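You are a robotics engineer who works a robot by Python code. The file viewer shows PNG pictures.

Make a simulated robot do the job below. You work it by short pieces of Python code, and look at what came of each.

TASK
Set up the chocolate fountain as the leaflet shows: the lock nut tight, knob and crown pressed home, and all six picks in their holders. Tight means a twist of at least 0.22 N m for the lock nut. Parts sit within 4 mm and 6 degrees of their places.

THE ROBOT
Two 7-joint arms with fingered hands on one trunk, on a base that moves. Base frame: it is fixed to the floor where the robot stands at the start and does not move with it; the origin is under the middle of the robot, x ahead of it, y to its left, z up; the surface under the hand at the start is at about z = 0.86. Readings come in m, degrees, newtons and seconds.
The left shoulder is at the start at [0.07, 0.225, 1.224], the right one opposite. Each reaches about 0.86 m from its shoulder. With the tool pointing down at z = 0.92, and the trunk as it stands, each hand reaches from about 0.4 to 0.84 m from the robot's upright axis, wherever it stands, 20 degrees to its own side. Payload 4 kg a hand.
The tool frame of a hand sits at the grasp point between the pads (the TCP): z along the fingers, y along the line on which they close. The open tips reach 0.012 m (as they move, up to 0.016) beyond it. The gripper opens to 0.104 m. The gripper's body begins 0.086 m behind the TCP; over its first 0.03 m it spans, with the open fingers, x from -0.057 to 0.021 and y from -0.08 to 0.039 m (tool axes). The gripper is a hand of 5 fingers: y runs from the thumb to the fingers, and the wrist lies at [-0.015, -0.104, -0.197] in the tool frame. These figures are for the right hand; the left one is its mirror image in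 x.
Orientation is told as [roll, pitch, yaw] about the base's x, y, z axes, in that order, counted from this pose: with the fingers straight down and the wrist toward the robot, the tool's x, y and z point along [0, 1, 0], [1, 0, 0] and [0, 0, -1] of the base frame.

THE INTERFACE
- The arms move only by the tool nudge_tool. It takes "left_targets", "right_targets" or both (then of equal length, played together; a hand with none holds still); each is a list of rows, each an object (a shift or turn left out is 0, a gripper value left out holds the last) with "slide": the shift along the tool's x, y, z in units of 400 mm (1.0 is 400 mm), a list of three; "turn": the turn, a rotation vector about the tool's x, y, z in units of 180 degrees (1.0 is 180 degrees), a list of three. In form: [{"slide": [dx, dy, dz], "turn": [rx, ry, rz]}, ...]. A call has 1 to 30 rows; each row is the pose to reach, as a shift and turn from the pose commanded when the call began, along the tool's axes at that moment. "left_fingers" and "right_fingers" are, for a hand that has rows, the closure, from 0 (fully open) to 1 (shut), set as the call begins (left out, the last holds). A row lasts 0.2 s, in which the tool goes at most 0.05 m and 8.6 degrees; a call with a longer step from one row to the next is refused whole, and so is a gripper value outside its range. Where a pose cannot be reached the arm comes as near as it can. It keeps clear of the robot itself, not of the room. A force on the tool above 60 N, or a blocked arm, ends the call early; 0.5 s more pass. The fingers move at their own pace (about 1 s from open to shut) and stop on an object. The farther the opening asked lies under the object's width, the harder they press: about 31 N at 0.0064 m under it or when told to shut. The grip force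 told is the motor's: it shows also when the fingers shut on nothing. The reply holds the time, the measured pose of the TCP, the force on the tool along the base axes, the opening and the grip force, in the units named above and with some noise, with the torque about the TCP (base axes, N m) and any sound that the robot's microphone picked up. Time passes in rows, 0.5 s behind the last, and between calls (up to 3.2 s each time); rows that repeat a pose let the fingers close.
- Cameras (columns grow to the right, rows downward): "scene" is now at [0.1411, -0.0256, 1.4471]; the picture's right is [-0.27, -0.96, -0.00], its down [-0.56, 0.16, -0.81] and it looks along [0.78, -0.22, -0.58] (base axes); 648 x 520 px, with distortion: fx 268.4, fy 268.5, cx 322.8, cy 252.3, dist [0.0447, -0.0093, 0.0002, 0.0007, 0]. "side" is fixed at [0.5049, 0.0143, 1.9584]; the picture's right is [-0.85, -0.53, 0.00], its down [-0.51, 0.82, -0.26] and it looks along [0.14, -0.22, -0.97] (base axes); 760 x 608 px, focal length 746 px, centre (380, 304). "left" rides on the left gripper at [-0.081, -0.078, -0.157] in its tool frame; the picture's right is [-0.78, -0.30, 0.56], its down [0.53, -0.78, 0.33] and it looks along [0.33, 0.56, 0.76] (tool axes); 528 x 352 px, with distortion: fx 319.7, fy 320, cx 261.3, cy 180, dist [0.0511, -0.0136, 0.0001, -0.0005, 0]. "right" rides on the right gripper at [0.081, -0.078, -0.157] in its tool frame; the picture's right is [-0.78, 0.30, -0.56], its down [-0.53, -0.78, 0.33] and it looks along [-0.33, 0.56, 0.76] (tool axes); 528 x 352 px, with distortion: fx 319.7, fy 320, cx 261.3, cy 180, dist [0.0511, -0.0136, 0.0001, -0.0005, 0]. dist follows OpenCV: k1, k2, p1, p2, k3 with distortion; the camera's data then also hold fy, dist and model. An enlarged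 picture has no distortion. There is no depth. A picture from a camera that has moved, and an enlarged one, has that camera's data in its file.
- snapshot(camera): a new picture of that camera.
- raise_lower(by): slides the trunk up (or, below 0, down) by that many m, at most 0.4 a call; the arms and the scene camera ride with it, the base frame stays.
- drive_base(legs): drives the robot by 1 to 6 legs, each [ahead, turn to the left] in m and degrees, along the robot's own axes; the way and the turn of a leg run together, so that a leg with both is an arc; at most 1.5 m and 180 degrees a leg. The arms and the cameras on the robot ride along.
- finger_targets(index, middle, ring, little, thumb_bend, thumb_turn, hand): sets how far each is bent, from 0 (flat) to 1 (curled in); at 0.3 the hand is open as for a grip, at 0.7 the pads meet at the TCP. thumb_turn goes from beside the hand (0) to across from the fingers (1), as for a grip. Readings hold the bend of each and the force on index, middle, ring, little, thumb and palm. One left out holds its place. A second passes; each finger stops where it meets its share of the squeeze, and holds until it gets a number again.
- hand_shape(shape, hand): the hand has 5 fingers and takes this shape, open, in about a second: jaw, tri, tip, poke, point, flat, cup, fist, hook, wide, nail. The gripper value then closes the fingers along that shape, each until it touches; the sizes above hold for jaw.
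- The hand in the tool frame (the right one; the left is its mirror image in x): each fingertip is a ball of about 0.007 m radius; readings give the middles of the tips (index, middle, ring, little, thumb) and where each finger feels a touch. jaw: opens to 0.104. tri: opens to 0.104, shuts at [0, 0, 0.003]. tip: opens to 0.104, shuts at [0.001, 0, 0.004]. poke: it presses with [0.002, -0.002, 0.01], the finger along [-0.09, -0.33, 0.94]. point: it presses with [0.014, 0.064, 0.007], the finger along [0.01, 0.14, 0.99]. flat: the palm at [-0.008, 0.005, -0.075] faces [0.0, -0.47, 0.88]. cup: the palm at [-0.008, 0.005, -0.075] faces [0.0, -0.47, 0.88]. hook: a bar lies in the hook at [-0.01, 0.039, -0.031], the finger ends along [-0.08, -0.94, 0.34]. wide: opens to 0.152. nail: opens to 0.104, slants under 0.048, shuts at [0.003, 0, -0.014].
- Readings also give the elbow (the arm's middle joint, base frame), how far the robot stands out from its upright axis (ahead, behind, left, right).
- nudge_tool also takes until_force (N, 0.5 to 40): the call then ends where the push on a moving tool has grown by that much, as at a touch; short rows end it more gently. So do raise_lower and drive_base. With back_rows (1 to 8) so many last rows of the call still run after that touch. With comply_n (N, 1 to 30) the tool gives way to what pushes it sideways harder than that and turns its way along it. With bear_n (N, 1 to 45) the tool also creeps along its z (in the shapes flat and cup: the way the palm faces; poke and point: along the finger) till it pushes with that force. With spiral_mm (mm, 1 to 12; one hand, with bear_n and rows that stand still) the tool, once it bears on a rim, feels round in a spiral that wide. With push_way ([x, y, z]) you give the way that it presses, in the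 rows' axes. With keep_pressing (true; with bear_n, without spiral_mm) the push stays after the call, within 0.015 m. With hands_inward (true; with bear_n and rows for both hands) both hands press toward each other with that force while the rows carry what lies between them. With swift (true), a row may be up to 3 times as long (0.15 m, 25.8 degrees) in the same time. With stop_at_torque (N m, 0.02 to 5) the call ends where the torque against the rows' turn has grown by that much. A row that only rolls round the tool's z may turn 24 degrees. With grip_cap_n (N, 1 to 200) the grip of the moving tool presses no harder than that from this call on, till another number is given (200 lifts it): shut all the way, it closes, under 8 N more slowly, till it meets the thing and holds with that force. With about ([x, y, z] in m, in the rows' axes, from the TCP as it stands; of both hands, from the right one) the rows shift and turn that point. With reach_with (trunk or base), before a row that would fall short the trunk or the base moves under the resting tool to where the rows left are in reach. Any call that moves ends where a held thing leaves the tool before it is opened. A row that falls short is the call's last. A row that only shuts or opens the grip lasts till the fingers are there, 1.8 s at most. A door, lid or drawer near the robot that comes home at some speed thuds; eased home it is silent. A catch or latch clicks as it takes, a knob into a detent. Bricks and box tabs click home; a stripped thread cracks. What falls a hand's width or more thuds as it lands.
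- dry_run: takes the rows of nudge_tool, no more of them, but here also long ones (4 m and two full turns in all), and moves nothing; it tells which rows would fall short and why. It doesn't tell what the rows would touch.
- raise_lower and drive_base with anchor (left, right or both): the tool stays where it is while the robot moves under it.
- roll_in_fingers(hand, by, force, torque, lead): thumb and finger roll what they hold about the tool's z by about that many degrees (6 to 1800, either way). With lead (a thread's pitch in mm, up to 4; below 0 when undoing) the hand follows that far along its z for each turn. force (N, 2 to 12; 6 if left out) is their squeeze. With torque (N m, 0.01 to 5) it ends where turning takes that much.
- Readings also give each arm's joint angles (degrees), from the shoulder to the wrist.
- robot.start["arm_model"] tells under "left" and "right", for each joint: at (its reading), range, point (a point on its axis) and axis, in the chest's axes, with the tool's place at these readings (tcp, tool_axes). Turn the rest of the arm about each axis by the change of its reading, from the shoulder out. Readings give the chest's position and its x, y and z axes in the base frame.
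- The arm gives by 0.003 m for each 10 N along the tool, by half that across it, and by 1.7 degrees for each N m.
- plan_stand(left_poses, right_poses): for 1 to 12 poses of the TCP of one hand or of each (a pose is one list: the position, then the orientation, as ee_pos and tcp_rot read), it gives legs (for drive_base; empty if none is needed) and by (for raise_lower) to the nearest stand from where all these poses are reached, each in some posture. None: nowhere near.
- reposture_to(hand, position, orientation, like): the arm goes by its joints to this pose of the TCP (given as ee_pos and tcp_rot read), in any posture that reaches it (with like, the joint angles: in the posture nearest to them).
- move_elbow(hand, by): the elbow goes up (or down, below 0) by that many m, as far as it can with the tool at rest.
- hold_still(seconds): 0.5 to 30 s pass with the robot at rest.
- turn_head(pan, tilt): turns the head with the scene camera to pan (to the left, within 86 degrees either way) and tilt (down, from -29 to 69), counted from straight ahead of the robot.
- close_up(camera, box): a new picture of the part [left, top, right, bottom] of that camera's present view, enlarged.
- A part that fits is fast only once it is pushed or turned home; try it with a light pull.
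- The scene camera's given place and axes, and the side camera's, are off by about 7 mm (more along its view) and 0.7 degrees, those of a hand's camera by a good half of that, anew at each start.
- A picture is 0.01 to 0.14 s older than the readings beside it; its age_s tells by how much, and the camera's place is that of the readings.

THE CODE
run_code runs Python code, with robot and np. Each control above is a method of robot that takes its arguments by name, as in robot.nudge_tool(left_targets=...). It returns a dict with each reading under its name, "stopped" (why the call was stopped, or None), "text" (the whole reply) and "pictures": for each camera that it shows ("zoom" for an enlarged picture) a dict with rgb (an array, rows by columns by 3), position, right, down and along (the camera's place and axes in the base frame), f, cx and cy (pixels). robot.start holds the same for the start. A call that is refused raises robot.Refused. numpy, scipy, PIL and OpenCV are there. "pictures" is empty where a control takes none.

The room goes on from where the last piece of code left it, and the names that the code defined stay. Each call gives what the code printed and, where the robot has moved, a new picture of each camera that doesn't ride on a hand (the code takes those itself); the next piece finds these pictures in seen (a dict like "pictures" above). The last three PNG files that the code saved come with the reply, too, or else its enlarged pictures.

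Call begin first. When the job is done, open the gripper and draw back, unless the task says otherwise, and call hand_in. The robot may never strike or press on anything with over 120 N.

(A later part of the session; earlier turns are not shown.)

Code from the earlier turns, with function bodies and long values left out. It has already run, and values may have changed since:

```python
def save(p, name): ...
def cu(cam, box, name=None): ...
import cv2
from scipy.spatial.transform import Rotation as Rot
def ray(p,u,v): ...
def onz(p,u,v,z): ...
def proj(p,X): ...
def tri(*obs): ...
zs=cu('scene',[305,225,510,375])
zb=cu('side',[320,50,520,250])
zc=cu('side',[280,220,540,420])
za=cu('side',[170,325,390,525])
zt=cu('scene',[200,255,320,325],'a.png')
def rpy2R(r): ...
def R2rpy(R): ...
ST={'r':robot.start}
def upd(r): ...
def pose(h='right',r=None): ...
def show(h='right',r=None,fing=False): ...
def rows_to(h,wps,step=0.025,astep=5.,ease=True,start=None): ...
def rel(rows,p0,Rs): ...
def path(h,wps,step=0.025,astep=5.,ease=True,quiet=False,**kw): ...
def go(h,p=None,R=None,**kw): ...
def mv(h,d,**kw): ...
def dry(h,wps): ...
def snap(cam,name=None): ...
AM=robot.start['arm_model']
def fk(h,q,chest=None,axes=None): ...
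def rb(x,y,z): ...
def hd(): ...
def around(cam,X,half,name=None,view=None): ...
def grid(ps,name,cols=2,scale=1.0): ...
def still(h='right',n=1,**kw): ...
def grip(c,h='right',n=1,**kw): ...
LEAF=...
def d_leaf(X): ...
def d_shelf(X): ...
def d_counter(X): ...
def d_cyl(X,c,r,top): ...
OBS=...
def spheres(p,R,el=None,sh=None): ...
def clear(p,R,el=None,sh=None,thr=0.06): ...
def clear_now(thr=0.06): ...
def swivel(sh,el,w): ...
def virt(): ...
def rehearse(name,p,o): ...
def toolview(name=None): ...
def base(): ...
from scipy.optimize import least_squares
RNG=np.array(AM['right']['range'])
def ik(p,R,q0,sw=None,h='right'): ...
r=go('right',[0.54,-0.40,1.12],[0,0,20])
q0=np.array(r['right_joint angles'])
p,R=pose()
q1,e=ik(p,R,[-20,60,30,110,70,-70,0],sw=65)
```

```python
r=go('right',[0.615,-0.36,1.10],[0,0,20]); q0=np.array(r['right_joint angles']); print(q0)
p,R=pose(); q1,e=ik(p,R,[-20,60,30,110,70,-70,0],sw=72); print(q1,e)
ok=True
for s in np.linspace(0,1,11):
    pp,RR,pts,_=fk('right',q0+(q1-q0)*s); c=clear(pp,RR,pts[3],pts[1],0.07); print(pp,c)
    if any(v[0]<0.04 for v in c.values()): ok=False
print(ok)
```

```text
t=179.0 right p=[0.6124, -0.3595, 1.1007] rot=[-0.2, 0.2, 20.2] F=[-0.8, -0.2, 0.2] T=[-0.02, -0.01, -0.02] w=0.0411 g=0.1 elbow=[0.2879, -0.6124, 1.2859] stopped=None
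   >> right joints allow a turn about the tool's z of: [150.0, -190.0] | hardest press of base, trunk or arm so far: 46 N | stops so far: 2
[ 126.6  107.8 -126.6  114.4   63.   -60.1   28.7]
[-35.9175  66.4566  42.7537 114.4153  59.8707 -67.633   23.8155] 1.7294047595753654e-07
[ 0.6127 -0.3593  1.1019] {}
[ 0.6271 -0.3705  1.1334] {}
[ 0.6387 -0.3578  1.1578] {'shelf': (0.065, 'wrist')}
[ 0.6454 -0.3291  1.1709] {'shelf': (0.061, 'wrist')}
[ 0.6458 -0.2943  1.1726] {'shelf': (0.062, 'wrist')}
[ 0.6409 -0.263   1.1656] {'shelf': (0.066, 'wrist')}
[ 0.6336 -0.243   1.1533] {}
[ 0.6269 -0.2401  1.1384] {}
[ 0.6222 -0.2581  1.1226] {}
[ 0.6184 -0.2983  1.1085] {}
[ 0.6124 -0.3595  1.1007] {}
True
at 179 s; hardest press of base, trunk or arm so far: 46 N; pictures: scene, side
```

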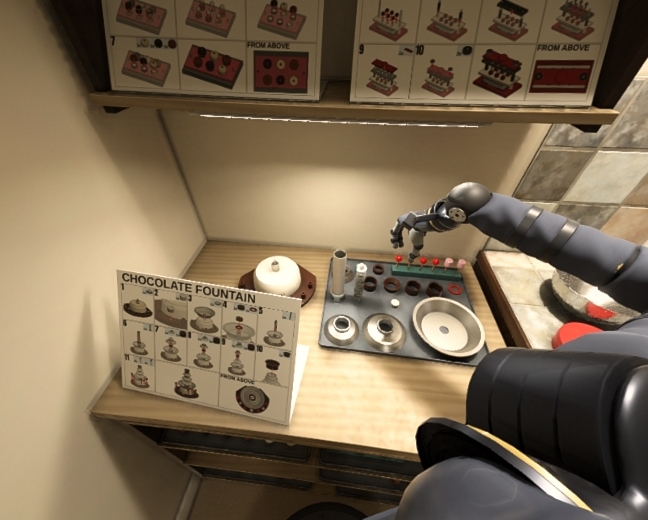

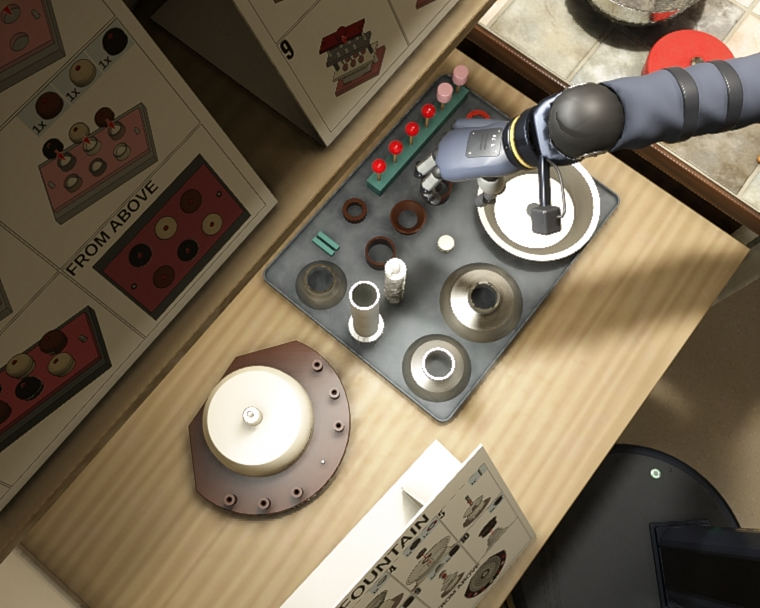

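```python
r=upd(robot.reposture_to(hand='right',position=p.tolist(),orientation=R2rpy(R).tolist(),like=q1.tolist())); show(fing=True)
def elbow_at(p,R,sw,sh):
    w=p+R@np.array([-0.015,-0.104,-0.197]); d=np.linalg.norm(w-sh); n=(w-sh)/d; L1,L2=0.33,0.3115
    a=(L1**2-L2**2+d*d)/(2*d); h=np.sqrt(max(L1**2-a*a,0))
    dn=np.array([0,0,-1.]);dn=dn-n*(n@dn);dn/=np.linalg.norm(dn); rt=np.cross(n,[0,0,1]); rt/=np.linalg.norm(rt)
    return sh+a*n+h*(np.cos(np.radians(sw))*dn+np.sin(np.radians(sw))*rt), d
def check(wps,thr=0.03,start=None,dsw=15,ignore=()):
    _,_,pts,_=fk('right',ST['r']['right_joint angles']); sh=pts[1]; sw=swivel(sh,pts[3],pts[5]); worst={}; dmax=0
    for p,R in rows_to('right',wps,0.015,4,False,start=start):
        for s in (sw-dsw,sw+dsw):
            el,d=elbow_at(p,R,s,sh); dmax=max(dmax,d)
            for k,v in clear(p,R,el,sh,thr).items():
                if k not in ignore and (k not in worst or v[0]<worst[k][0]): worst[k]=v
    if dmax>0.625: worst['reach']=(round(0.635-dmax,3),'arm')
    return worst
def sgo(p=None,o=None,wps=None,lim=0.012,ignore=(),fine=False,quiet=True,**kw):
    wps=wps or [(p,o)]; w=check(wps,ignore=ignore)
    if any(v[0]<(lim if k!='reach' else 0) for k,v in w.items()): raise RuntimeError(f'not clear {w}')
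    r=path('right',wps,quiet=True,**kw)
    if r['stopped']: raise RuntimeError(r['stopped'])
    if fine: r=settle(*wps[-1])
    if 'leant' in r['text'] or 'out of reach' in r['text'] or 'sound' in r['text']: show(); 
    elif not quiet: show()
    return r
def settle(p,o,tol=0.0004,n=3):
    R=None if o is None else (o if np.ndim(o)==2 else rpy2R(o)); r=ST['r']
    for i in range(n):
        pp,RR=pose()
        if np.linalg.norm(pp-p)<tol and (R is None or Rot.from_matrix(RR.T@R).magnitude()<0.005): break
        r=go('right',p,R,quiet=True)
    return r
def sw_now():
    _,_,pts,_=fk('right',ST['r']['right_joint angles']); return swivel(pts[1],pts[3],pts[5])
grip(0.85)
VIEWS=[]
for p,o in [([0.64,-0.47,1.10],[0,0,10]),([0.66,-0.55,1.02],[0,0,-10]),([0.70,-0.50,1.02],[-10,0,30]),([0.72,-0.44,1.06],[20,0,0]),([0.70,-0.40,1.08],[-15,10,50]),([0.66,-0.36,1.10],[0,0,20])]:
    sgo(p,o); VIEWS.append((snap('right'),pose())); print(pose()[0]-p,sw_now(),ST['r']['right_joint angles'])
grid([v[0] for v in VIEWS],'a.png',cols=3)
```

```text
t=184.8 right p=[0.6127, -0.3594, 1.101] rot=[-0.3, 0.0, 20.2] F=[0.5, 0.3, 0.1] T=[-0.01, -0.01, -0.02] w=0.0411 g=0.1 elbow=[0.2804, -0.5978, 1.2294] stopped=None
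   ff [0.0, 0.1, 0.0, 0.0, 0.0, 0.0] bend [0.54, 0.54, 0.95, 0.96, 0.55, 1.0] tips [[0.009, 0.0286, 0.0036], [-0.0089, 0.0277, 0.0048], [-0.0246, -0.0072, -0.0564], [-0.0366, -0.0083, -0.0614], [-0.0001, -0.0285, 0.0028]] q [-32.9, 64.9, 41.9, 114.6, 59.1, -69.8, 22.7]
   >> hardest press of base, trunk or arm so far: 46 N | stops so far: 2
[-0.0015 -0.0011 -0.0006] 62.754823548956935 [-35.2, 59.3, 52.9, 102.5, 60.3, -71.3, 12.4]
[ 0.0007 -0.0001  0.0005] 65.5770779806337 [-33.1, 56.3, 45.1, 90.5, 47.3, -62.3, 24.7]
[0.0006 0.001  0.0005] 75.13869147222611 [-28.5, 66.5, 32.8, 80.8, 71.9, -50.5, -20.2]
[ 0.0005 -0.0012 -0.0005] 68.77396935321804 [-18.9, 66.3, 29.8, 80.2, 74.5, -54.1, 18.6]
[-0.0022 -0.0005 -0.0013] 90.38854433632306 [-13.1, 85.4, 8.5, 88.1, 81.6, -55.2, -22.7]
[ 0.0012 -0.0004  0.0024] 70.46152816607517 [-20.1, 70.0, 29.5, 103.5, 61.7, -66.8, 19.1]
at 201 s; hardest press of base, trunk or arm so far: 46 N; pictures: scene, side, a.png
```

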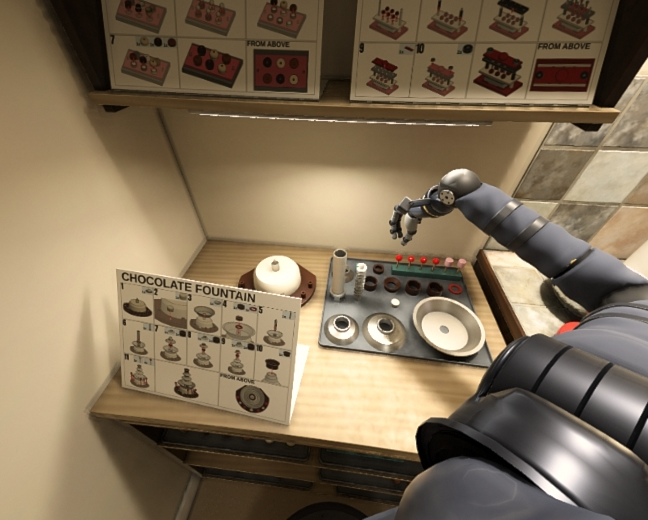

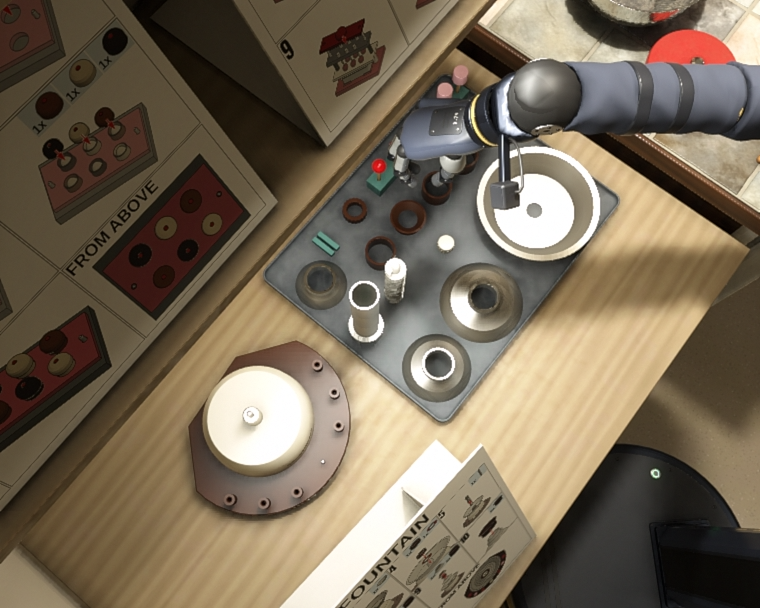

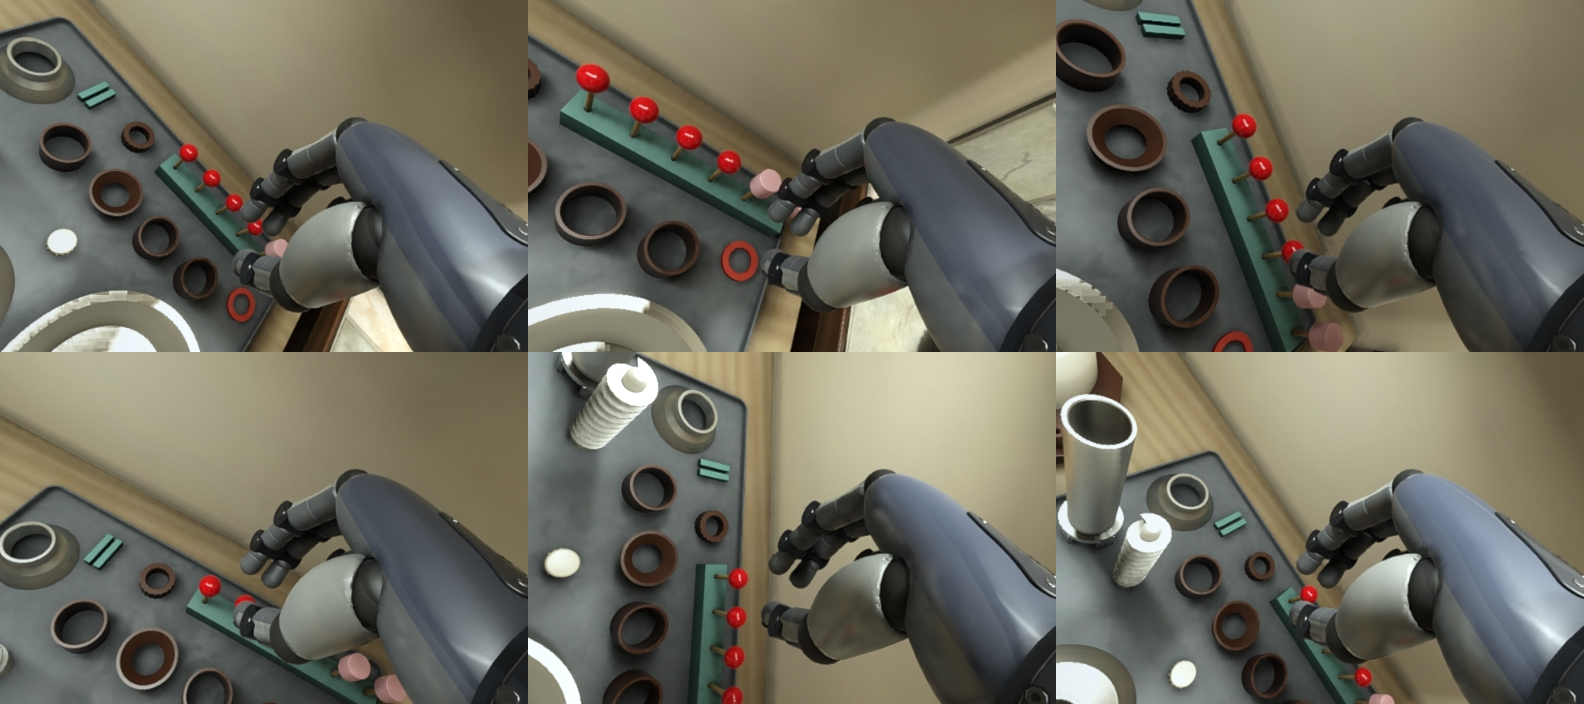

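```python
for p,o in [([0.62,-0.50,1.02],[0,-15,-25]),([0.74,-0.52,1.03],[-15,10,45]),([0.68,-0.43,1.00],[0,0,20]),([0.66,-0.40,1.12],[0,0,30]),([0.70,-0.12,1.13],[0,0,50]),([0.71,-0.03,1.09],[0,0,65]),([0.67,0.02,1.06],[0,0,80]),([0.66,0.0,1.06],[10,15,50]),([0.66,-0.05,1.10],[10,0,25])]:
    try: sgo(p,o)
    except RuntimeError as e: print(p,o,e); continue
    VIEWS.append((snap('right'),pose())); print(pose()[0]-p,sw_now(),ST['r']['right_joint angles'],clear_now(0.05))
grid([v[0] for v in VIEWS[6:]],'a.png',cols=3)
```

```text
[-0.0008  0.0018 -0.0007] 54.48854153274078 [-29.4, 39.3, 38.8, 113.6, 10.2, -68.9, 51.6] {}
[ 0.002  -0.0011 -0.0017] 87.72321631765418 [4.8, 79.5, -8.3, 61.5, 90.1, -52.8, -46.2] {}
[-0.0011  0.0036  0.0022] 143.68396270444947 [-27.3, 109.7, -25.0, 89.2, 111.7, -3.0, 8.2] {}
[-0.0006 -0.0021 -0.0021] 129.51416287963818 [7.6, 115.3, -40.2, 98.7, 121.0, -20.7, -9.9] {'shelf': (0.038, 'wrist')}
[0.7, -0.12, 1.13] [0, 0, 50] not clear {'shelf': (0.006, 'fore')}
[-0.0023  0.0007  0.0021] 141.2569231174194 [-66.7, 146.1, 27.7, 66.7, 162.3, -26.2, -43.8] {'shelf': (0.02, 'fore')}
t=217.4 right p=[0.7079, -0.0288, 1.0908] rot=[0.0, -0.2, 65.0] F=[-0.1, -0.1, -0.5] T=[0.02, 0.0, 0.02] w=0.0148 g=0.0 elbow=[0.4694, -0.3091, 1.4388] stopped=None
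   >> right hand out of reach, approached as far as the arm can: row 1 (row 1: joint 1, 2, 5 at its end (1 is at the shoulder); short by 0.014 m and 3.0 degrees) | right joints allow a turn about the tool's z of: [0.0, 0.0] | hardest press of base, trunk or arm so far: 46 N | stops so far: 2
[ 0.0379 -0.0488  0.0308] 141.17469981813224 [-66.7, 146.0, 27.8, 66.8, 162.3, -26.2, -43.7] {'shelf': (0.021, 'fore')}
t=218.0 right p=[0.7014, -0.0271, 1.0894] rot=[1.2, 1.0, 63.4] F=[0.0, 0.0, 0.1] T=[-0.01, -0.01, 0.02] w=0.0148 g=0.1 elbow=[0.4707, -0.3052, 1.4442] stopped=None
   >> right hand out of reach, approached as far as the arm can: row 2 (row 2: joint 1, 2 at its end (1 is at the shoulder); short by 0.009 m and 4.0 degrees) | right joints allow a turn about the tool's z of: [0.0, 0.0] | hardest press of base, trunk or arm so far: 46 N | stops so far: 2
[ 0.0414 -0.0271  0.0294] 142.64554755422046 [-66.3, 147.1, 26.5, 67.2, 162.7, -26.3, -41.0] {'shelf': (0.023, 'fore')}
[ 0.0017 -0.001   0.0005] 145.42361713504187 [-53.1, 145.9, 17.7, 92.9, 80.7, -15.8, 79.4] {}
at 220 s; hardest press of base, trunk or arm so far: 46 N; pictures: scene, side, a.png
```

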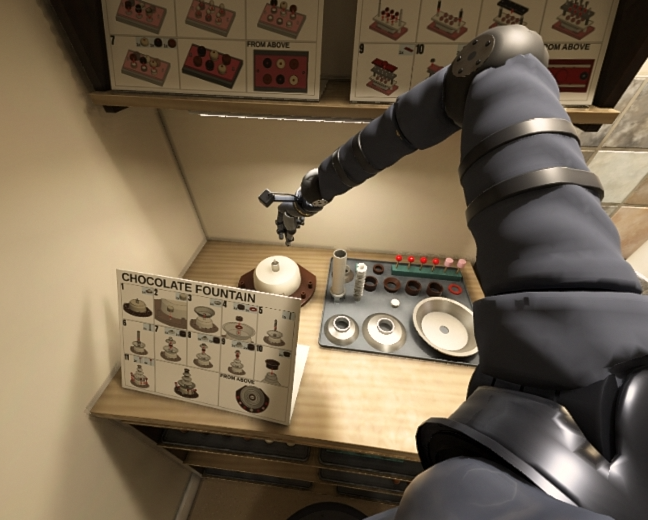

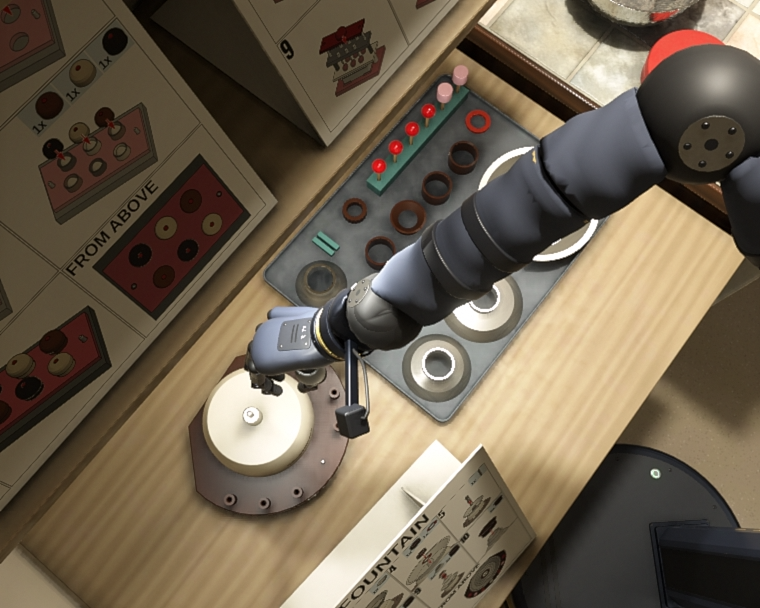

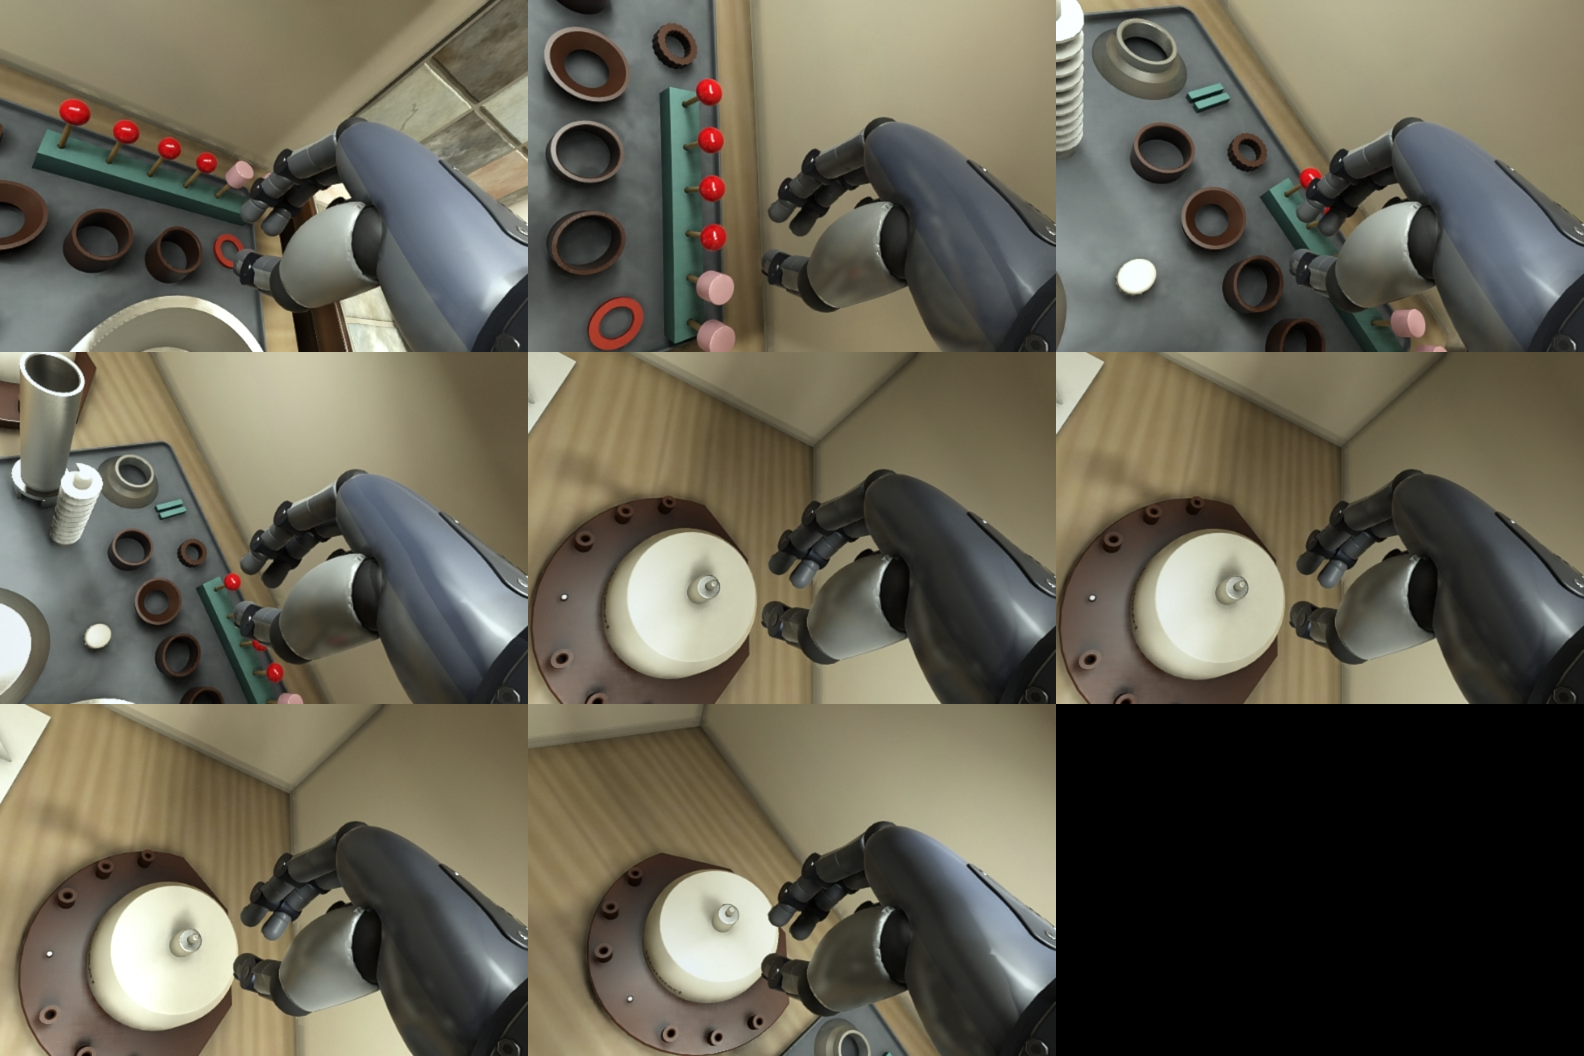

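```python
for p in ([0.61,-0.12,1.11],[0.59,-0.2,1.11],[0.60,-0.28,1.10],[0.62,-0.35,1.09]):
    sgo(p,[5,0,25]); print(sw_now(),ST['r']['right_joint angles'],clear_now(0.08))
for i in range(3):
    r=upd(robot.move_elbow(hand='right',by=-0.1)); print(sw_now(),r['right_joint angles'],r['right_elbow'],clear_now(0.08), 'reach' in r['text'])
```

```text
131.46214545204433 [-43.8, 130.5, 19.2, 111.1, 61.6, -31.4, 85.6] {}
123.6707306103344 [-25.5, 116.2, 2.3, 119.7, 58.1, -33.0, 75.8] {}
130.34166047594107 [-7.8, 117.5, -23.0, 116.5, 66.6, -20.2, 61.5] {}
156.28486165356318 [-17.8, 131.0, -36.4, 109.2, 77.0, 7.4, 56.6] {}
148.09432144744085 [-11.5, 125.8, -36.3, 109.2, 4.0, 2.0, 125.2] [0.3526, -0.5111, 1.5196] {} True
148.10541347262952 [-11.6, 125.8, -36.2, 109.1, 4.1, 2.0, 125.1] [0.3526, -0.5111, 1.5196] {} True
148.10541101315542 [-11.6, 125.8, -36.2, 109.1, 4.2, 2.0, 125.1] [0.3526, -0.5111, 1.5196] {} True
at 229 s; hardest press of base, trunk or arm so far: 46 N; pictures: scene, side
```

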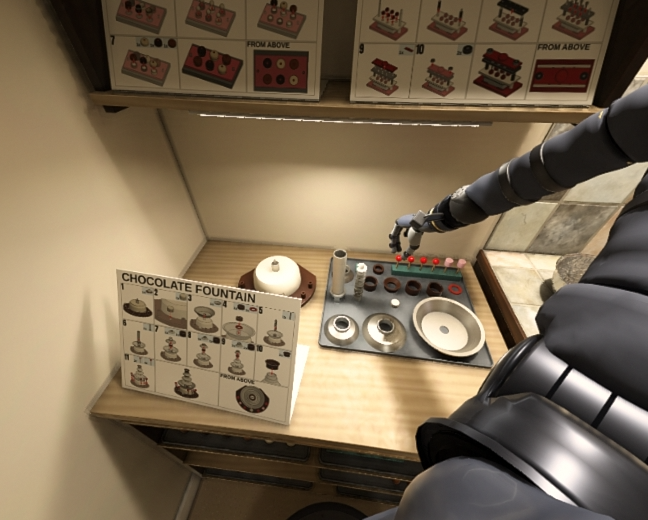

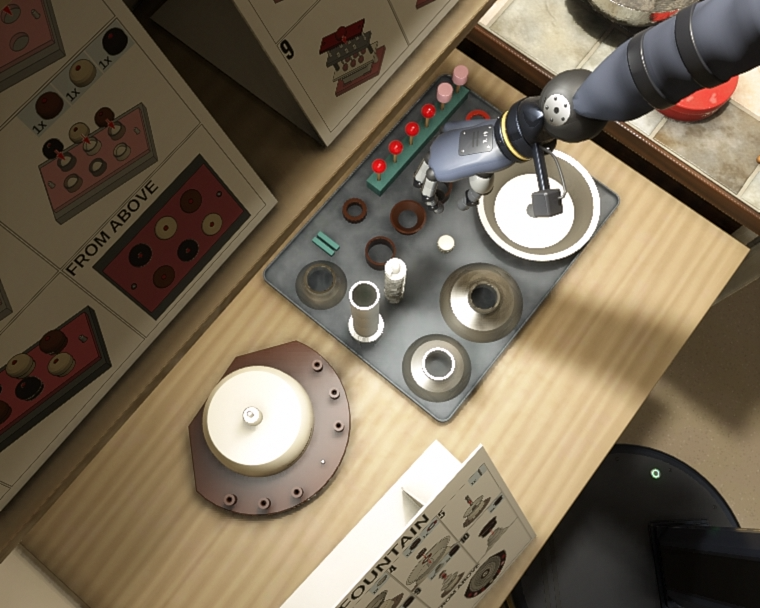

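```python
def sim_repost(q1,thr=0.08):
    q0=np.array(ST['r']['right_joint angles']); worst={}; P=[]
    for s in np.linspace(0,1,21):
        pp,RR,pts,_=fk('right',q0+(q1-q0)*s); P.append(pp)
        for k,v in clear(pp,RR,pts[3],pts[1],thr).items():
            if k not in worst or v[0]<worst[k][0]: worst[k]=v
    P=np.array(P); return worst,P.min(0),P.max(0)
p,R=pose()
for tp in (p,np.array([0.60,-0.38,1.12])):
  for sw in (70,55):
    q1,e=ik(tp,R,[-20,60,30,110,70,-70,0],sw=sw); print(q1,e,sim_repost(q1))
```

```text
[-31.6357  65.0596  39.6562 108.9433  68.2257 -64.373   14.4014] 1.0508652312177889e-07 ({}, array([ 0.6183, -0.3519,  1.088 ]), array([ 0.683 , -0.2571,  1.0995]))
[-16.9432  55.646   36.0553 108.9434  61.9005 -75.745    8.7874] 6.224995318909269e-08 ({}, array([ 0.6183, -0.3519,  1.09  ]), array([ 0.7013, -0.265 ,  1.1208]))
[-43.3474  63.8638  54.9635 111.6421  73.7711 -67.095   11.5209] 1.6556282861474684e-07 ({}, array([ 0.6   , -0.38  ,  1.0871]), array([ 0.6743, -0.2396,  1.12  ]))
[-24.5091  56.2403  47.5365 111.6426  67.1444 -79.1023   7.0739] 7.493885693971971e-08 ({'shelf': (0.076, 'wrist')}, array([ 0.6   , -0.38  ,  1.0909]), array([ 0.6961, -0.253 ,  1.1351]))
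at 229 s; hardest press of base, trunk or arm so far: 46 N; pictures: none, as the robot has not moved
```

```python
q1,e=ik(p,R,[-20,60,30,110,70,-70,0],sw=58); print(sim_repost(q1))
r=upd(robot.reposture_to(hand='right',position=p.tolist(),orientation=R2rpy(R).tolist(),like=q1.tolist())); show(fing=True); print(sw_now())
def set_sw(sw,tol=6):
    _,_,pts,_=fk('right',ST['r']['right_joint angles']); s=swivel(pts[1],pts[3],pts[5])
    if abs(s-sw)<tol: return
    p,R=pose(); e0,_=elbow_at(p,R,s,pts[1]); e1,_=elbow_at(p,R,sw,pts[1])
    if abs(e1[2]-e0[2])>0.008: upd(robot.move_elbow(hand='right',by=float(e1[2]-e0[2])))
def sgo(p=None,o=None,wps=None,lim=0.012,ignore=(),fine=False,quiet=True,swmax=62,swset=48,chunk=10,step=0.025,astep=5.,**kw):
    wps=wps or [(p,o)]
    if sw_now()>swmax: set_sw(swset)
    w=check(wps,ignore=ignore)
    if any(v[0]<(lim if k!='reach' else 0) for k,v in w.items()): raise RuntimeError(f'not clear {w}')
    for wp in wps:
        p0,Ra=pose(); pb=p0 if wp[0] is None else np.array(wp[0],float); Rb=Ra if wp[1] is None else (wp[1] if np.ndim(wp[1])==2 else rpy2R(wp[1]))
        rv=Rot.from_matrix(Ra.T@Rb).as_rotvec(); n=max(1,int(np.ceil(max(np.linalg.norm(pb-p0)/0.16,np.degrees(np.linalg.norm(rv))/32))))
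        for i in range(1,n+1):
            r=go('right',p0+(pb-p0)*i/n,Ra@Rot.from_rotvec(rv*i/n).as_matrix(),quiet=True,step=step,astep=astep,**kw)
            if r['stopped']: raise RuntimeError(r['stopped'])
            if 'leant' in r['text'] or 'out of reach' in r['text']: show(); raise RuntimeError('leant/reach')
            if 'sound' in r['text'] or 'heard' in r['text']: show()
            if sw_now()>swmax: set_sw(swset)
    if fine: r=settle(pb,Rb)
    if not quiet: show()
    return r
for p,o in [([0.66,-0.06,1.12],[10,0,35]),([0.67,0.03,1.05],[0,0,75]),([0.70,-0.02,1.02],[0,0,45])]:
    try: sgo(p,o)
    except RuntimeError as e: print(p,o,e); break
    VIEWS.append((snap('right'),pose())); print(pose()[0]-p,sw_now(),ST['r']['right_joint angles'],clear_now(0.06))
grid([v[0] for v in VIEWS[14:]],'a.png',cols=3)
```

```text
({}, array([ 0.6183, -0.3519,  1.09  ]), array([ 0.6978, -0.2639,  1.1164]))
t=232.2 right p=[0.6185, -0.351, 1.0901] rot=[5.6, -0.2, 25.2] F=[0.4, 0.0, 0.0] T=[-0.01, -0.01, 0.0] w=0.0148 g=0.1 elbow=[0.2821, -0.5729, 1.1816] stopped=None
   ff [0.1, 0.1, 0.1, 0.0, 0.0, 0.0] bend [0.64, 0.64, 0.95, 0.96, 0.64, 1.0] tips [[0.0088, 0.0156, 0.0038], [-0.0095, 0.015, 0.0041], [-0.0246, -0.0072, -0.0564], [-0.0363, -0.0081, -0.0623], [0.0001, -0.0154, 0.0032]] q [-19.8, 57.5, 36.8, 109.1, 63.4, -73.4, 9.8]
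   >> hardest press of base, trunk or arm so far: 46 N | stops so far: 2
57.95246672509942
[0.0008 0.0015 0.0009] 45.93789914571347 [44.6, 41.8, -23.7, 91.6, 49.0, -79.8, 23.2] {'shelf': (0.052, 'wrist')}
[ 0.0007  0.0013 -0.0017] 43.795181203806166 [54.6, 28.3, -33.8, 63.3, 61.1, -70.7, -27.7] {}
[-0.0006 -0.0012  0.0011] 45.911919799233225 [46.4, 33.0, -31.5, 72.4, 42.8, -66.1, 5.5] {}
at 241 s; hardest press of base, trunk or arm so far: 46 N; pictures: scene, side, a.png
```

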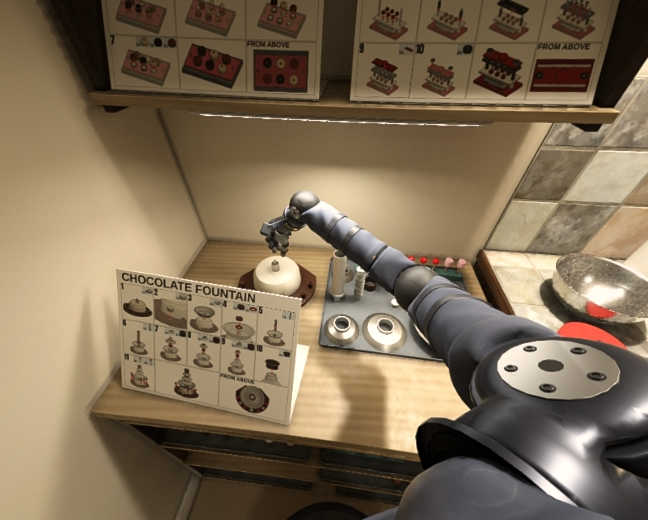

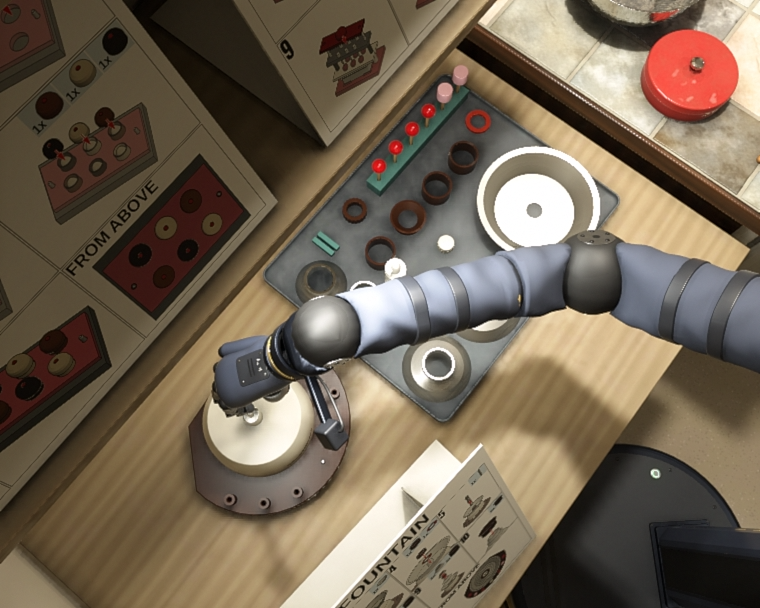

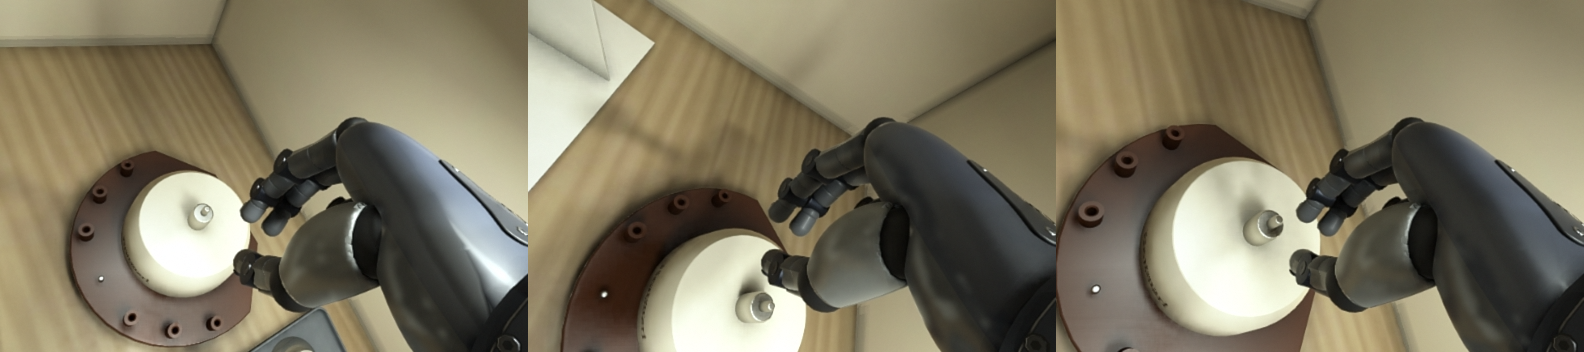

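```python
from scipy import ndimage as ndi
def campose(p): return np.array(p['position'],float), np.array([p['right'],p['down'],p['along']],float).T
def camadj(p,x):
    t,R=campose(p); U,_,Vt=np.linalg.svd(R); R=U@Vt
    R2=R@Rot.from_rotvec(x[3:6]).as_matrix(); q=dict(p); q['position']=t+R@x[:3]; q['right'],q['down'],q['along']=R2.T; return q
def blob(p,X,rad,kind,tolpx=None):
    t,R=campose(p); zc=(np.array(X)-t)@R[:,2]
    if zc<0.05: return None
    u=proj(p,X)[0]; rp=p['f']*rad/zc; H,W=p['rgb'].shape[:2]; m=int(rp*1.7+p['f']*0.012/zc+4)
    if not(0<u[0]<W and 0<u[1]<H): return None
    x0,y0=max(int(u[0])-m,0),max(int(u[1])-m,0); im=p['rgb'][y0:int(u[1])+m,x0:int(u[0])+m].astype(np.float32)
    s=max(1,int(round(40/rp))); s=min(s,8); im=cv2.resize(im,None,fx=s,fy=s,interpolation=cv2.INTER_CUBIC)
    if kind=='red': g=im[...,0]-np.maximum(im[...,1],im[...,2]); th=0.42*np.percentile(g,97); ok=th>30
    else: g=im.min(2); th=0.5*(g.max()+np.median(g)) if kind=='pin' else np.median(g)+0.3*(g.max()-np.median(g)); ok=True
    if not ok: return None
    lab,n=ndi.label(ndi.binary_fill_holes(g>th))
    best=None
    for i in range(1,n+1):
        mk=lab==i; 
        if mk.sum()<0.3*np.pi*(rp*s)**2 or mk[0].any() or mk[-1].any() or mk[:,0].any() or mk[:,-1].any(): continue
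        c=max(cv2.findContours(mk.astype(np.uint8),cv2.RETR_EXTERNAL,cv2.CHAIN_APPROX_NONE)[0],key=len)
        if len(c)<8: continue
        e=cv2.fitEllipse(c); A=np.pi*e[1][0]*e[1][1]/4; hull=cv2.contourArea(cv2.convexHull(c))
        if cv2.contourArea(c)/hull<0.955: continue
        if kind=='red' and rad<0.012 and e[1][0]/2/s<0.88*rp: continue
        cy,cx=ndi.center_of_mass(mk); v=np.array([x0+(cx+0.5)/s-0.5,y0+(cy+0.5)/s-0.5]); d=np.linalg.norm(v-u)
        if d<p['f']*0.012/zc and (best is None or d<best[0]): best=(d,v,e[1][0]/2/s*zc/p['f'])
    return best
PT={'r1':([0.7665,-0.4015,0.9338],0.01,'red'),'r2':([0.7615,-0.441,0.9338],0.01,'red'),'r3':([0.7565,-0.481,0.9338],0.01,'red'),'r4':([0.7515,-0.5204,0.9333],0.01,'red'),'washer':([0.6903,-0.5824,0.866],0.018,'red'),'knob':([0.6264,-0.3703,0.871],0.012,'knob'),'pin':([0.6043,0.0072,0.89],0.0025,'pin')}
zpin=cu('side',[290,430,360,490])
sc=seen['scene']; zs2=cu('scene',[380,240,480,320]); zs3=around('scene',[0.62,0.007,0.89],54,view=sc)
obs=[]
for i,(p,_) in enumerate(VIEWS):
    for k,(X,rad,kind) in PT.items():
        b=blob(p,X,rad,kind)
        if b: obs.append(('right',p,k,b[1],i,b[2]))
for cam,p,ks in [('side',zb,['r1','r2','r3','r4','washer']),('side',zc,['knob']),('side',zpin,['pin']),('scene',zs,['r1','r2','r3','r4','washer','knob']),('scene',zs2,['r1','r2','r3','r4','washer','knob'])]:
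    for k in ks:
        b=blob(p,*PT[k])
        if b: obs.append((cam,p,k,b[1],-1,b[2]))
keys=list(PT); cams=['right','side','scene']
def res(x):
    out=[]
    for cam,p,k,uv,i,_ in obs:
        q=camadj(p,x[6*cams.index(cam):][:6]); X=x[18+3*keys.index(k):][:3]
        out+=list((proj(q,X)[0]-uv)/p['f']*np.linalg.norm(X-q['position'])*1000)
    return np.r_[out,x[:18]*np.tile([60,60,60,40,40,40],3)]
x0=np.r_[np.zeros(18),np.concatenate([PT[k][0] for k in keys])]
s=least_squares(res,x0,loss='soft_l1',f_scale=0.4,x_scale=0.001); x=s.x
for i,c in enumerate(cams): print(c,x[6*i:6*i+3]*1000,np.degrees(x[6*i+3:6*i+6]))
for i,k in enumerate(keys): print(k,x[18+3*i:21+3*i])
e=res(x)[:-18].reshape(-1,2)
print(' | '.join(f'{o[0][:2]}{o[4]} {o[2]} {a:.1f},{b:.1f}' for o,(a,b) in zip(obs,e)))
```

```text
right [-1.009   3.5508 -1.9077] [0.6955 0.0801 0.1719]
side [-0.0511 -0.2362 -1.5529] [0.0958 0.4787 0.2716]
scene [1.306  5.0563 0.6697] [-0.0626  0.3556 -0.331 ]
r1 [ 0.7603 -0.4074  0.9321]
r2 [ 0.755  -0.4473  0.932 ]
r3 [ 0.7499 -0.4871  0.9318]
r4 [ 0.7448 -0.5267  0.932 ]
washer [ 0.6818 -0.5877  0.8659]
knob [ 0.6177 -0.376   0.8764]
pin [0.5994 0.0012 0.8856]
ri0 r1 0.1,-0.4 | ri0 r2 0.1,-0.3 | ri0 r3 0.1,-0.4 | ri0 knob -0.0,-0.8 | ri1 r1 0.3,-0.5 | ri1 r2 -0.1,-0.4 | ri1 r3 -0.3,-0.4 | ri1 r4 -0.6,-0.8 | ri2 r1 0.7,-0.7 | ri2 r2 0.5,-0.8 | ri2 r3 0.3,-0.9 | ri3 r1 -0.3,0.5 | ri5 r1 -0.1,0.6 | ri5 r4 0.0,0.1 | ri6 r1 -0.0,0.3 | ri6 r2 0.1,0.6 | ri6 r3 0.2,0.7 | ri6 r4 0.2,0.5 | ri7 r1 -0.6,1.6 | ri7 r2 -0.7,1.2 | ri7 r3 -0.7,0.9 | ri7 r4 -0.4,0.3 | ri8 knob 1.0,0.7 | ri9 r1 -0.1,-0.0 | ri9 r4 0.0,-0.3 | ri9 knob -0.1,-0.1 | ri10 pin -0.5,0.1 | ri11 pin -0.6,0.0 | ri12 pin 1.0,-0.8 | ri13 pin -1.3,0.8 | ri14 pin 0.5,1.5 | ri15 pin 0.9,0.1 | ri16 pin 0.1,-1.5 | si-1 r1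 -0.1,0.2 | si-1 r2 0.0,0.1 | si-1 r3 -0.0,-0.1 | si-1 r4 -0.1,-0.3 | si-1 washer -0.1,0.1 | si-1 knob 0.7,0.5 | si-1 pin -0.1,-0.2 | sc-1 r1 -0.2,-0.2 | sc-1 r2 0.1,0.1 | sc-1 r3 0.2,0.3 | sc-1 r4 0.2,0.2 | sc-1 washer 0.1,-0.0 | sc-1 knob -0.1,0.0 | sc-1 r3 -0.1,-0.1 | sc-1 r4 -0.2,-0.4
at 241 s; hardest press of base, trunk or arm so far: 46 N; pictures: 219_zoom.png, 220_zoom.png, 221_zoom.png
```

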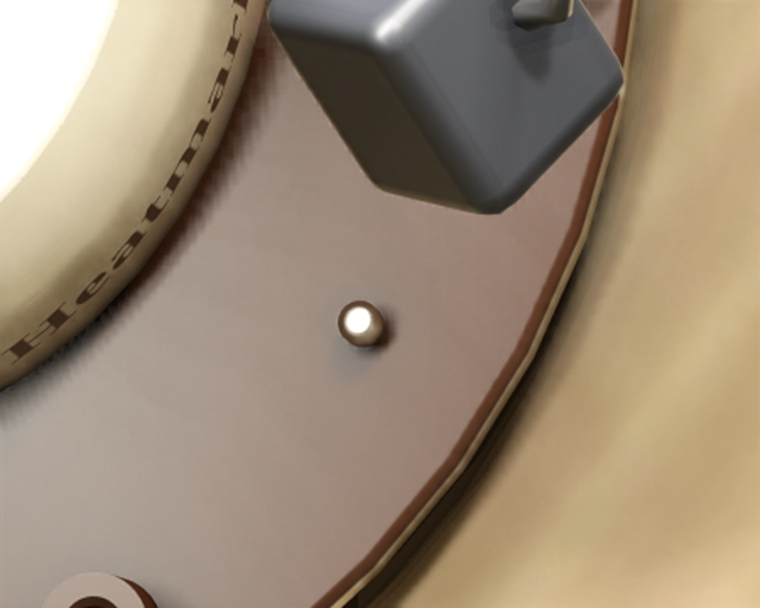

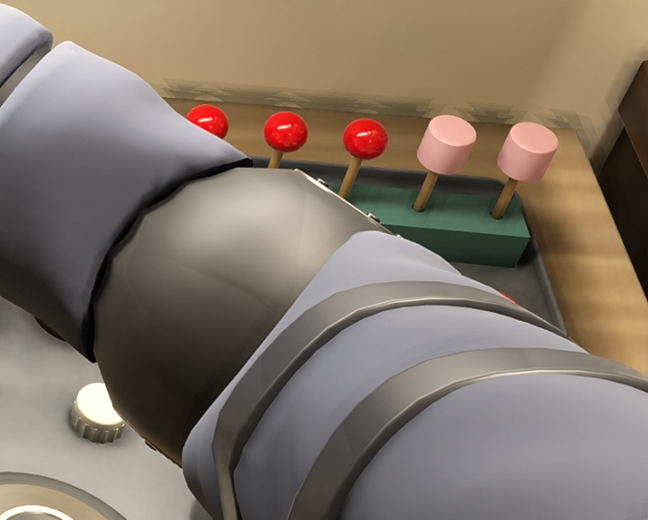

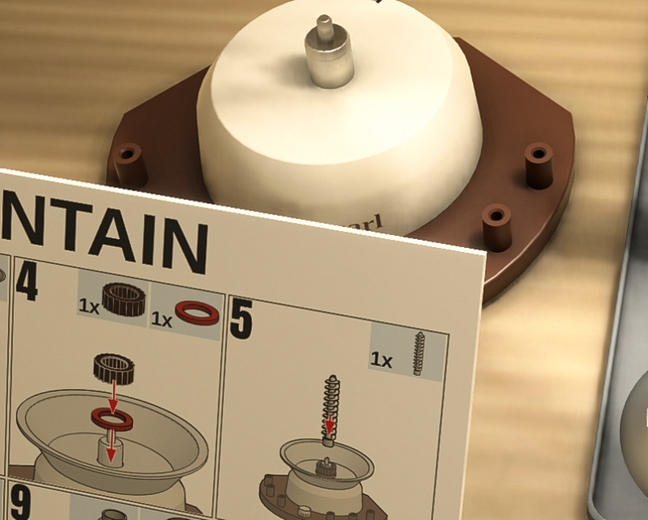

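```python
CAL={c:x[6*i:6*i+6].copy() for i,c in enumerate(cams)}; CAL['left']=np.zeros(6)
def cal(p,cam):
    if p.get('cal'): return p
    q=camadj(p,CAL[cam]); q['cal']=cam; return q
def snap(cam,name=None):
    p=cal(robot.snapshot(camera=cam)['pictures'][cam],cam)
    if name: save(p,name)
    return p
def cu(cam,box,name=None):
    p=robot.close_up(camera=cam,box=[float(b) for b in box])['pictures']['zoom']
    if name: save(p,name)
    return cal(p,cam)
print(za['position'],za['right'],za['along'],za['f'],za['cx'],za['cy'])
for n in ['za','zb','zc','zl','zpin','S0']: globals()[n]=cal(globals()[n],'side')
for n in ['zs','zt','C0','CD','CF','CG']: globals()[n]=cal(globals()[n],'scene')
VW=[cal(v[0],'right') for v in VIEWS]
def circ(c,r,n=72,R=None,a0=0,a1=360):
    a=np.radians(np.linspace(a0,a1,n,endpoint=False)); P=np.stack([np.cos(a),np.sin(a),0*a],1)*r
    return np.array(c)+(P if R is None else P@np.array(R).T)
def edges(p,c,r,w,pol=0,R=None,n=72,ch=None,mins=4):
    u=proj(p,circ(c,r,n,R)); un=proj(p,circ(c,r*1.02,n,R))
    t=np.roll(u,-1,0)-np.roll(u,1,0); nn=np.stack([t[:,1],-t[:,0]],1); nn/=np.linalg.norm(nn,axis=1)[:,None]; nn*=np.sign(((un-u)*nn).sum(1))[:,None]
    wp=max(1.5,w*p['f']/((np.array(c)-p['position'])@p['along'])); s=np.arange(-wp-1,wp+1.01,0.25)
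    P=u[:,None]+s[None,:,None]*nn[:,None]; im=p['rgb'].astype(np.float32); H,W=im.shape[:2]
    im=cv2.GaussianBlur(im,(0,0),0.7)
    v=cv2.remap(im,P[...,0].astype(np.float32),P[...,1].astype(np.float32),cv2.INTER_CUBIC)
    g=(v[:,4:]-v[:,:-4]); s=s[2:-2]
    g=np.linalg.norm(g,axis=2) if pol==0 else pol*(g.mean(2) if ch is None else g@np.array(ch,float))
    g=ndi.gaussian_filter1d(g,1.5,axis=1); i=g.argmax(1); m=g.max(1)
    ok=(i>0)&(i<len(s)-1)&(m>mins)&(P.min(1)>1).all(1)&(P[...,0].max(1)<W-2)&(P[...,1].max(1)<H-2)
    return (u+s[i][:,None]*nn)[ok], ok
def fitc(pics,c,r,w=0.0015,pol=0,free='xyzr',R=None,it=3,ch=None,mins=4,keep=None):
    x=np.r_[np.array(c,float),r]; idx=['xyzr'.index(k) for k in free]; Rm=np.eye(3) if R is None else np.array(R)
    for k in range(it):
        O=[];D=[]
        for p in pics:
            e,ok=edges(p,x[:3],x[3],w*(0.65**k),pol,R,ch=ch,mins=mins)
            if keep is not None: e=e[[keep(p,q) for q in e]] if len(e) else e
            for q in e: o,d=ray(p,*q); O.append(o);D.append(d)
        O=np.array(O);D=np.array(D)
        if len(O)<8: return x,9.9,0
        def f(y):
            z=x.copy(); z[idx]=y; t=((z[:3]-O)@Rm[:,2])/(D@Rm[:,2]); P=O+D*t[:,None]
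            return (np.linalg.norm(P-z[:3],axis=1)-z[3])*1000
        s=least_squares(f,x[idx],loss='cauchy',f_scale=0.25,x_scale=0.001); x[idx]=s.x
    e=f(s.x); return x,round(float(np.median(np.abs(e))),2),int((np.abs(e)<0.4).sum())
def over(p,items,up=1):
    im=np.ascontiguousarray(p['rgb'].astype(np.uint8).copy())
    if up!=1: im=cv2.resize(im,None,fx=up,fy=up,interpolation=cv2.INTER_CUBIC)
    cols=[(0,255,0),(0,200,255),(255,0,255),(255,255,0),(255,80,0)]
    for k,P in enumerate(items):
        for u in (proj(p,P)+0.5)*up-0.5:
            if abs(u).max()<5000: cv2.circle(im,(int(round(u[0]*8)),int(round(u[1]*8))),8 if len(np.atleast_2d(P))>1 else 20,cols[k%5],-1,cv2.LINE_AA,3)
    return im
print('shaft',*tri((zt,282,198),(za,288,269),(zs3,323,19)));print('boss',*tri((zt,286,222),(za,291,274),(zs3,326,39)))
HOLD=[]
for uv in [(492,120),(545,204),(558,305),(431,508),(331,541),(227,530)]:
    X=onz(za,*uv,0.897); a=fitc([za],X,0.007,0.002,free='xyr'); b=fitc([za]+[VW[i] for i in (10,13,14,15,16)],a[0][:3],a[0][3],0.002,free='xyz'); h=fitc([za],a[0][:3],0.0035,0.0015,pol=1,free='xyr'); print(a,b,h); HOLD.append(a[0][:3])
print(tri((zs3,538,152),(za,492,120),(zt,524,301)),tri((zs3,496,213),(za,545,204)),tri((zs3,127,153),(za,227,530)))
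```

```text
[0.5049 0.0143 1.9584] [-0.8464 -0.5325  0.    ] [ 0.1385 -0.2201 -0.9656] 2268.9 684.0 -63.8
shaft [0.7056 0.0032 0.9758] [0.0045 0.0023 0.0056]
boss [0.7065 0.0037 0.9599] [0.0049 0.002  0.0057]
(array([ 0.6802, -0.1094,  0.897 ,  0.0075]), 0.03, 72) (array([ 0.6784, -0.108 ,  0.9081,  0.0075]), 0.18, 101) (array([ 0.6802, -0.1094,  0.897 ,  0.0041]), 0.0, 72)
(array([ 0.6375, -0.0886,  0.897 ,  0.0075]), 0.09, 72) (array([ 0.6371, -0.0883,  0.9004,  0.0075]), 0.25, 108) (array([ 0.6376, -0.0887,  0.897 ,  0.0041]), 0.0, 72)
(array([ 0.6069, -0.0523,  0.897 ,  0.0075]), 0.07, 72) (array([ 0.607 , -0.0521,  0.8975,  0.0075]), 0.21, 150) (array([ 0.607 , -0.0523,  0.897 ,  0.0041]), 0.01, 72)
(array([0.6068, 0.055 , 0.897 , 0.0075]), 0.06, 72) (array([0.6065, 0.0549, 0.8997, 0.0075]), 0.24, 210) (array([0.6069, 0.055 , 0.897 , 0.0042]), 0.01, 72)
(array([0.6373, 0.0915, 0.897 , 0.0075]), 0.05, 72) (array([0.6368, 0.0913, 0.9001, 0.0075]), 0.35, 187) (array([0.6374, 0.0915, 0.897 , 0.0042]), 0.0, 72)
(array([0.68  , 0.1123, 0.897 , 0.0076]), 0.05, 72) (array([0.6793, 0.1121, 0.9007, 0.0076]), 0.3, 195) (array([0.6801, 0.1123, 0.897 , 0.0042]), 0.0, 72)
(array([ 0.6784, -0.1067,  0.903 ]), array([0.0054, 0.0021, 0.0047])) (array([ 0.6348, -0.0849,  0.911 ]), array([0.0027, 0.0027])) (array([0.676 , 0.113 , 0.9113]), array([0.0028, 0.0028]))
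at 241 s; hardest press of base, trunk or arm so far: 46 N; pictures: none, as the robot has not moved
```

```python
OBS['tube']=([0.652,-0.198],0.02,1.055); OBS['auger']=([0.644,-0.261],0.015,1.02); OBS['bowl']=([0.529,-0.501],0.094,0.905); FC=np.array([0.706,0.0015]); OBS['housing']=(FC,0.072,0.932)
LEAF=[l+np.array([-0.006,-0.006,0]) for l in LEAF]
sgo(wps=[([0.66,-0.05,1.11],[5,0,35]),([0.62,-0.40,1.11],[0,0,10]),([0.66,-0.52,1.16],[20,-15,-15])]); print(sw_now(),ST['r']['right_joint angles'])
def raw(cam,box): return robot.close_up(camera=cam,box=[float(b) for b in box])['pictures']['zoom']
n1=raw('scene',[310,240,420,360]); n2=raw('scene',[385,245,495,365]); n3=raw('scene',[230,240,330,320])
save(n1,'a.png'); save(n2,'b.png'); save(n3,'c.png')
```

```text
26.37569832095125 [-10.4, 40.7, 64.1, 105.1, 46.3, -77.6, 15.7]
at 253 s; hardest press of base, trunk or arm so far: 46 N; pictures: scene, side, a.png, b.png, c.png
```

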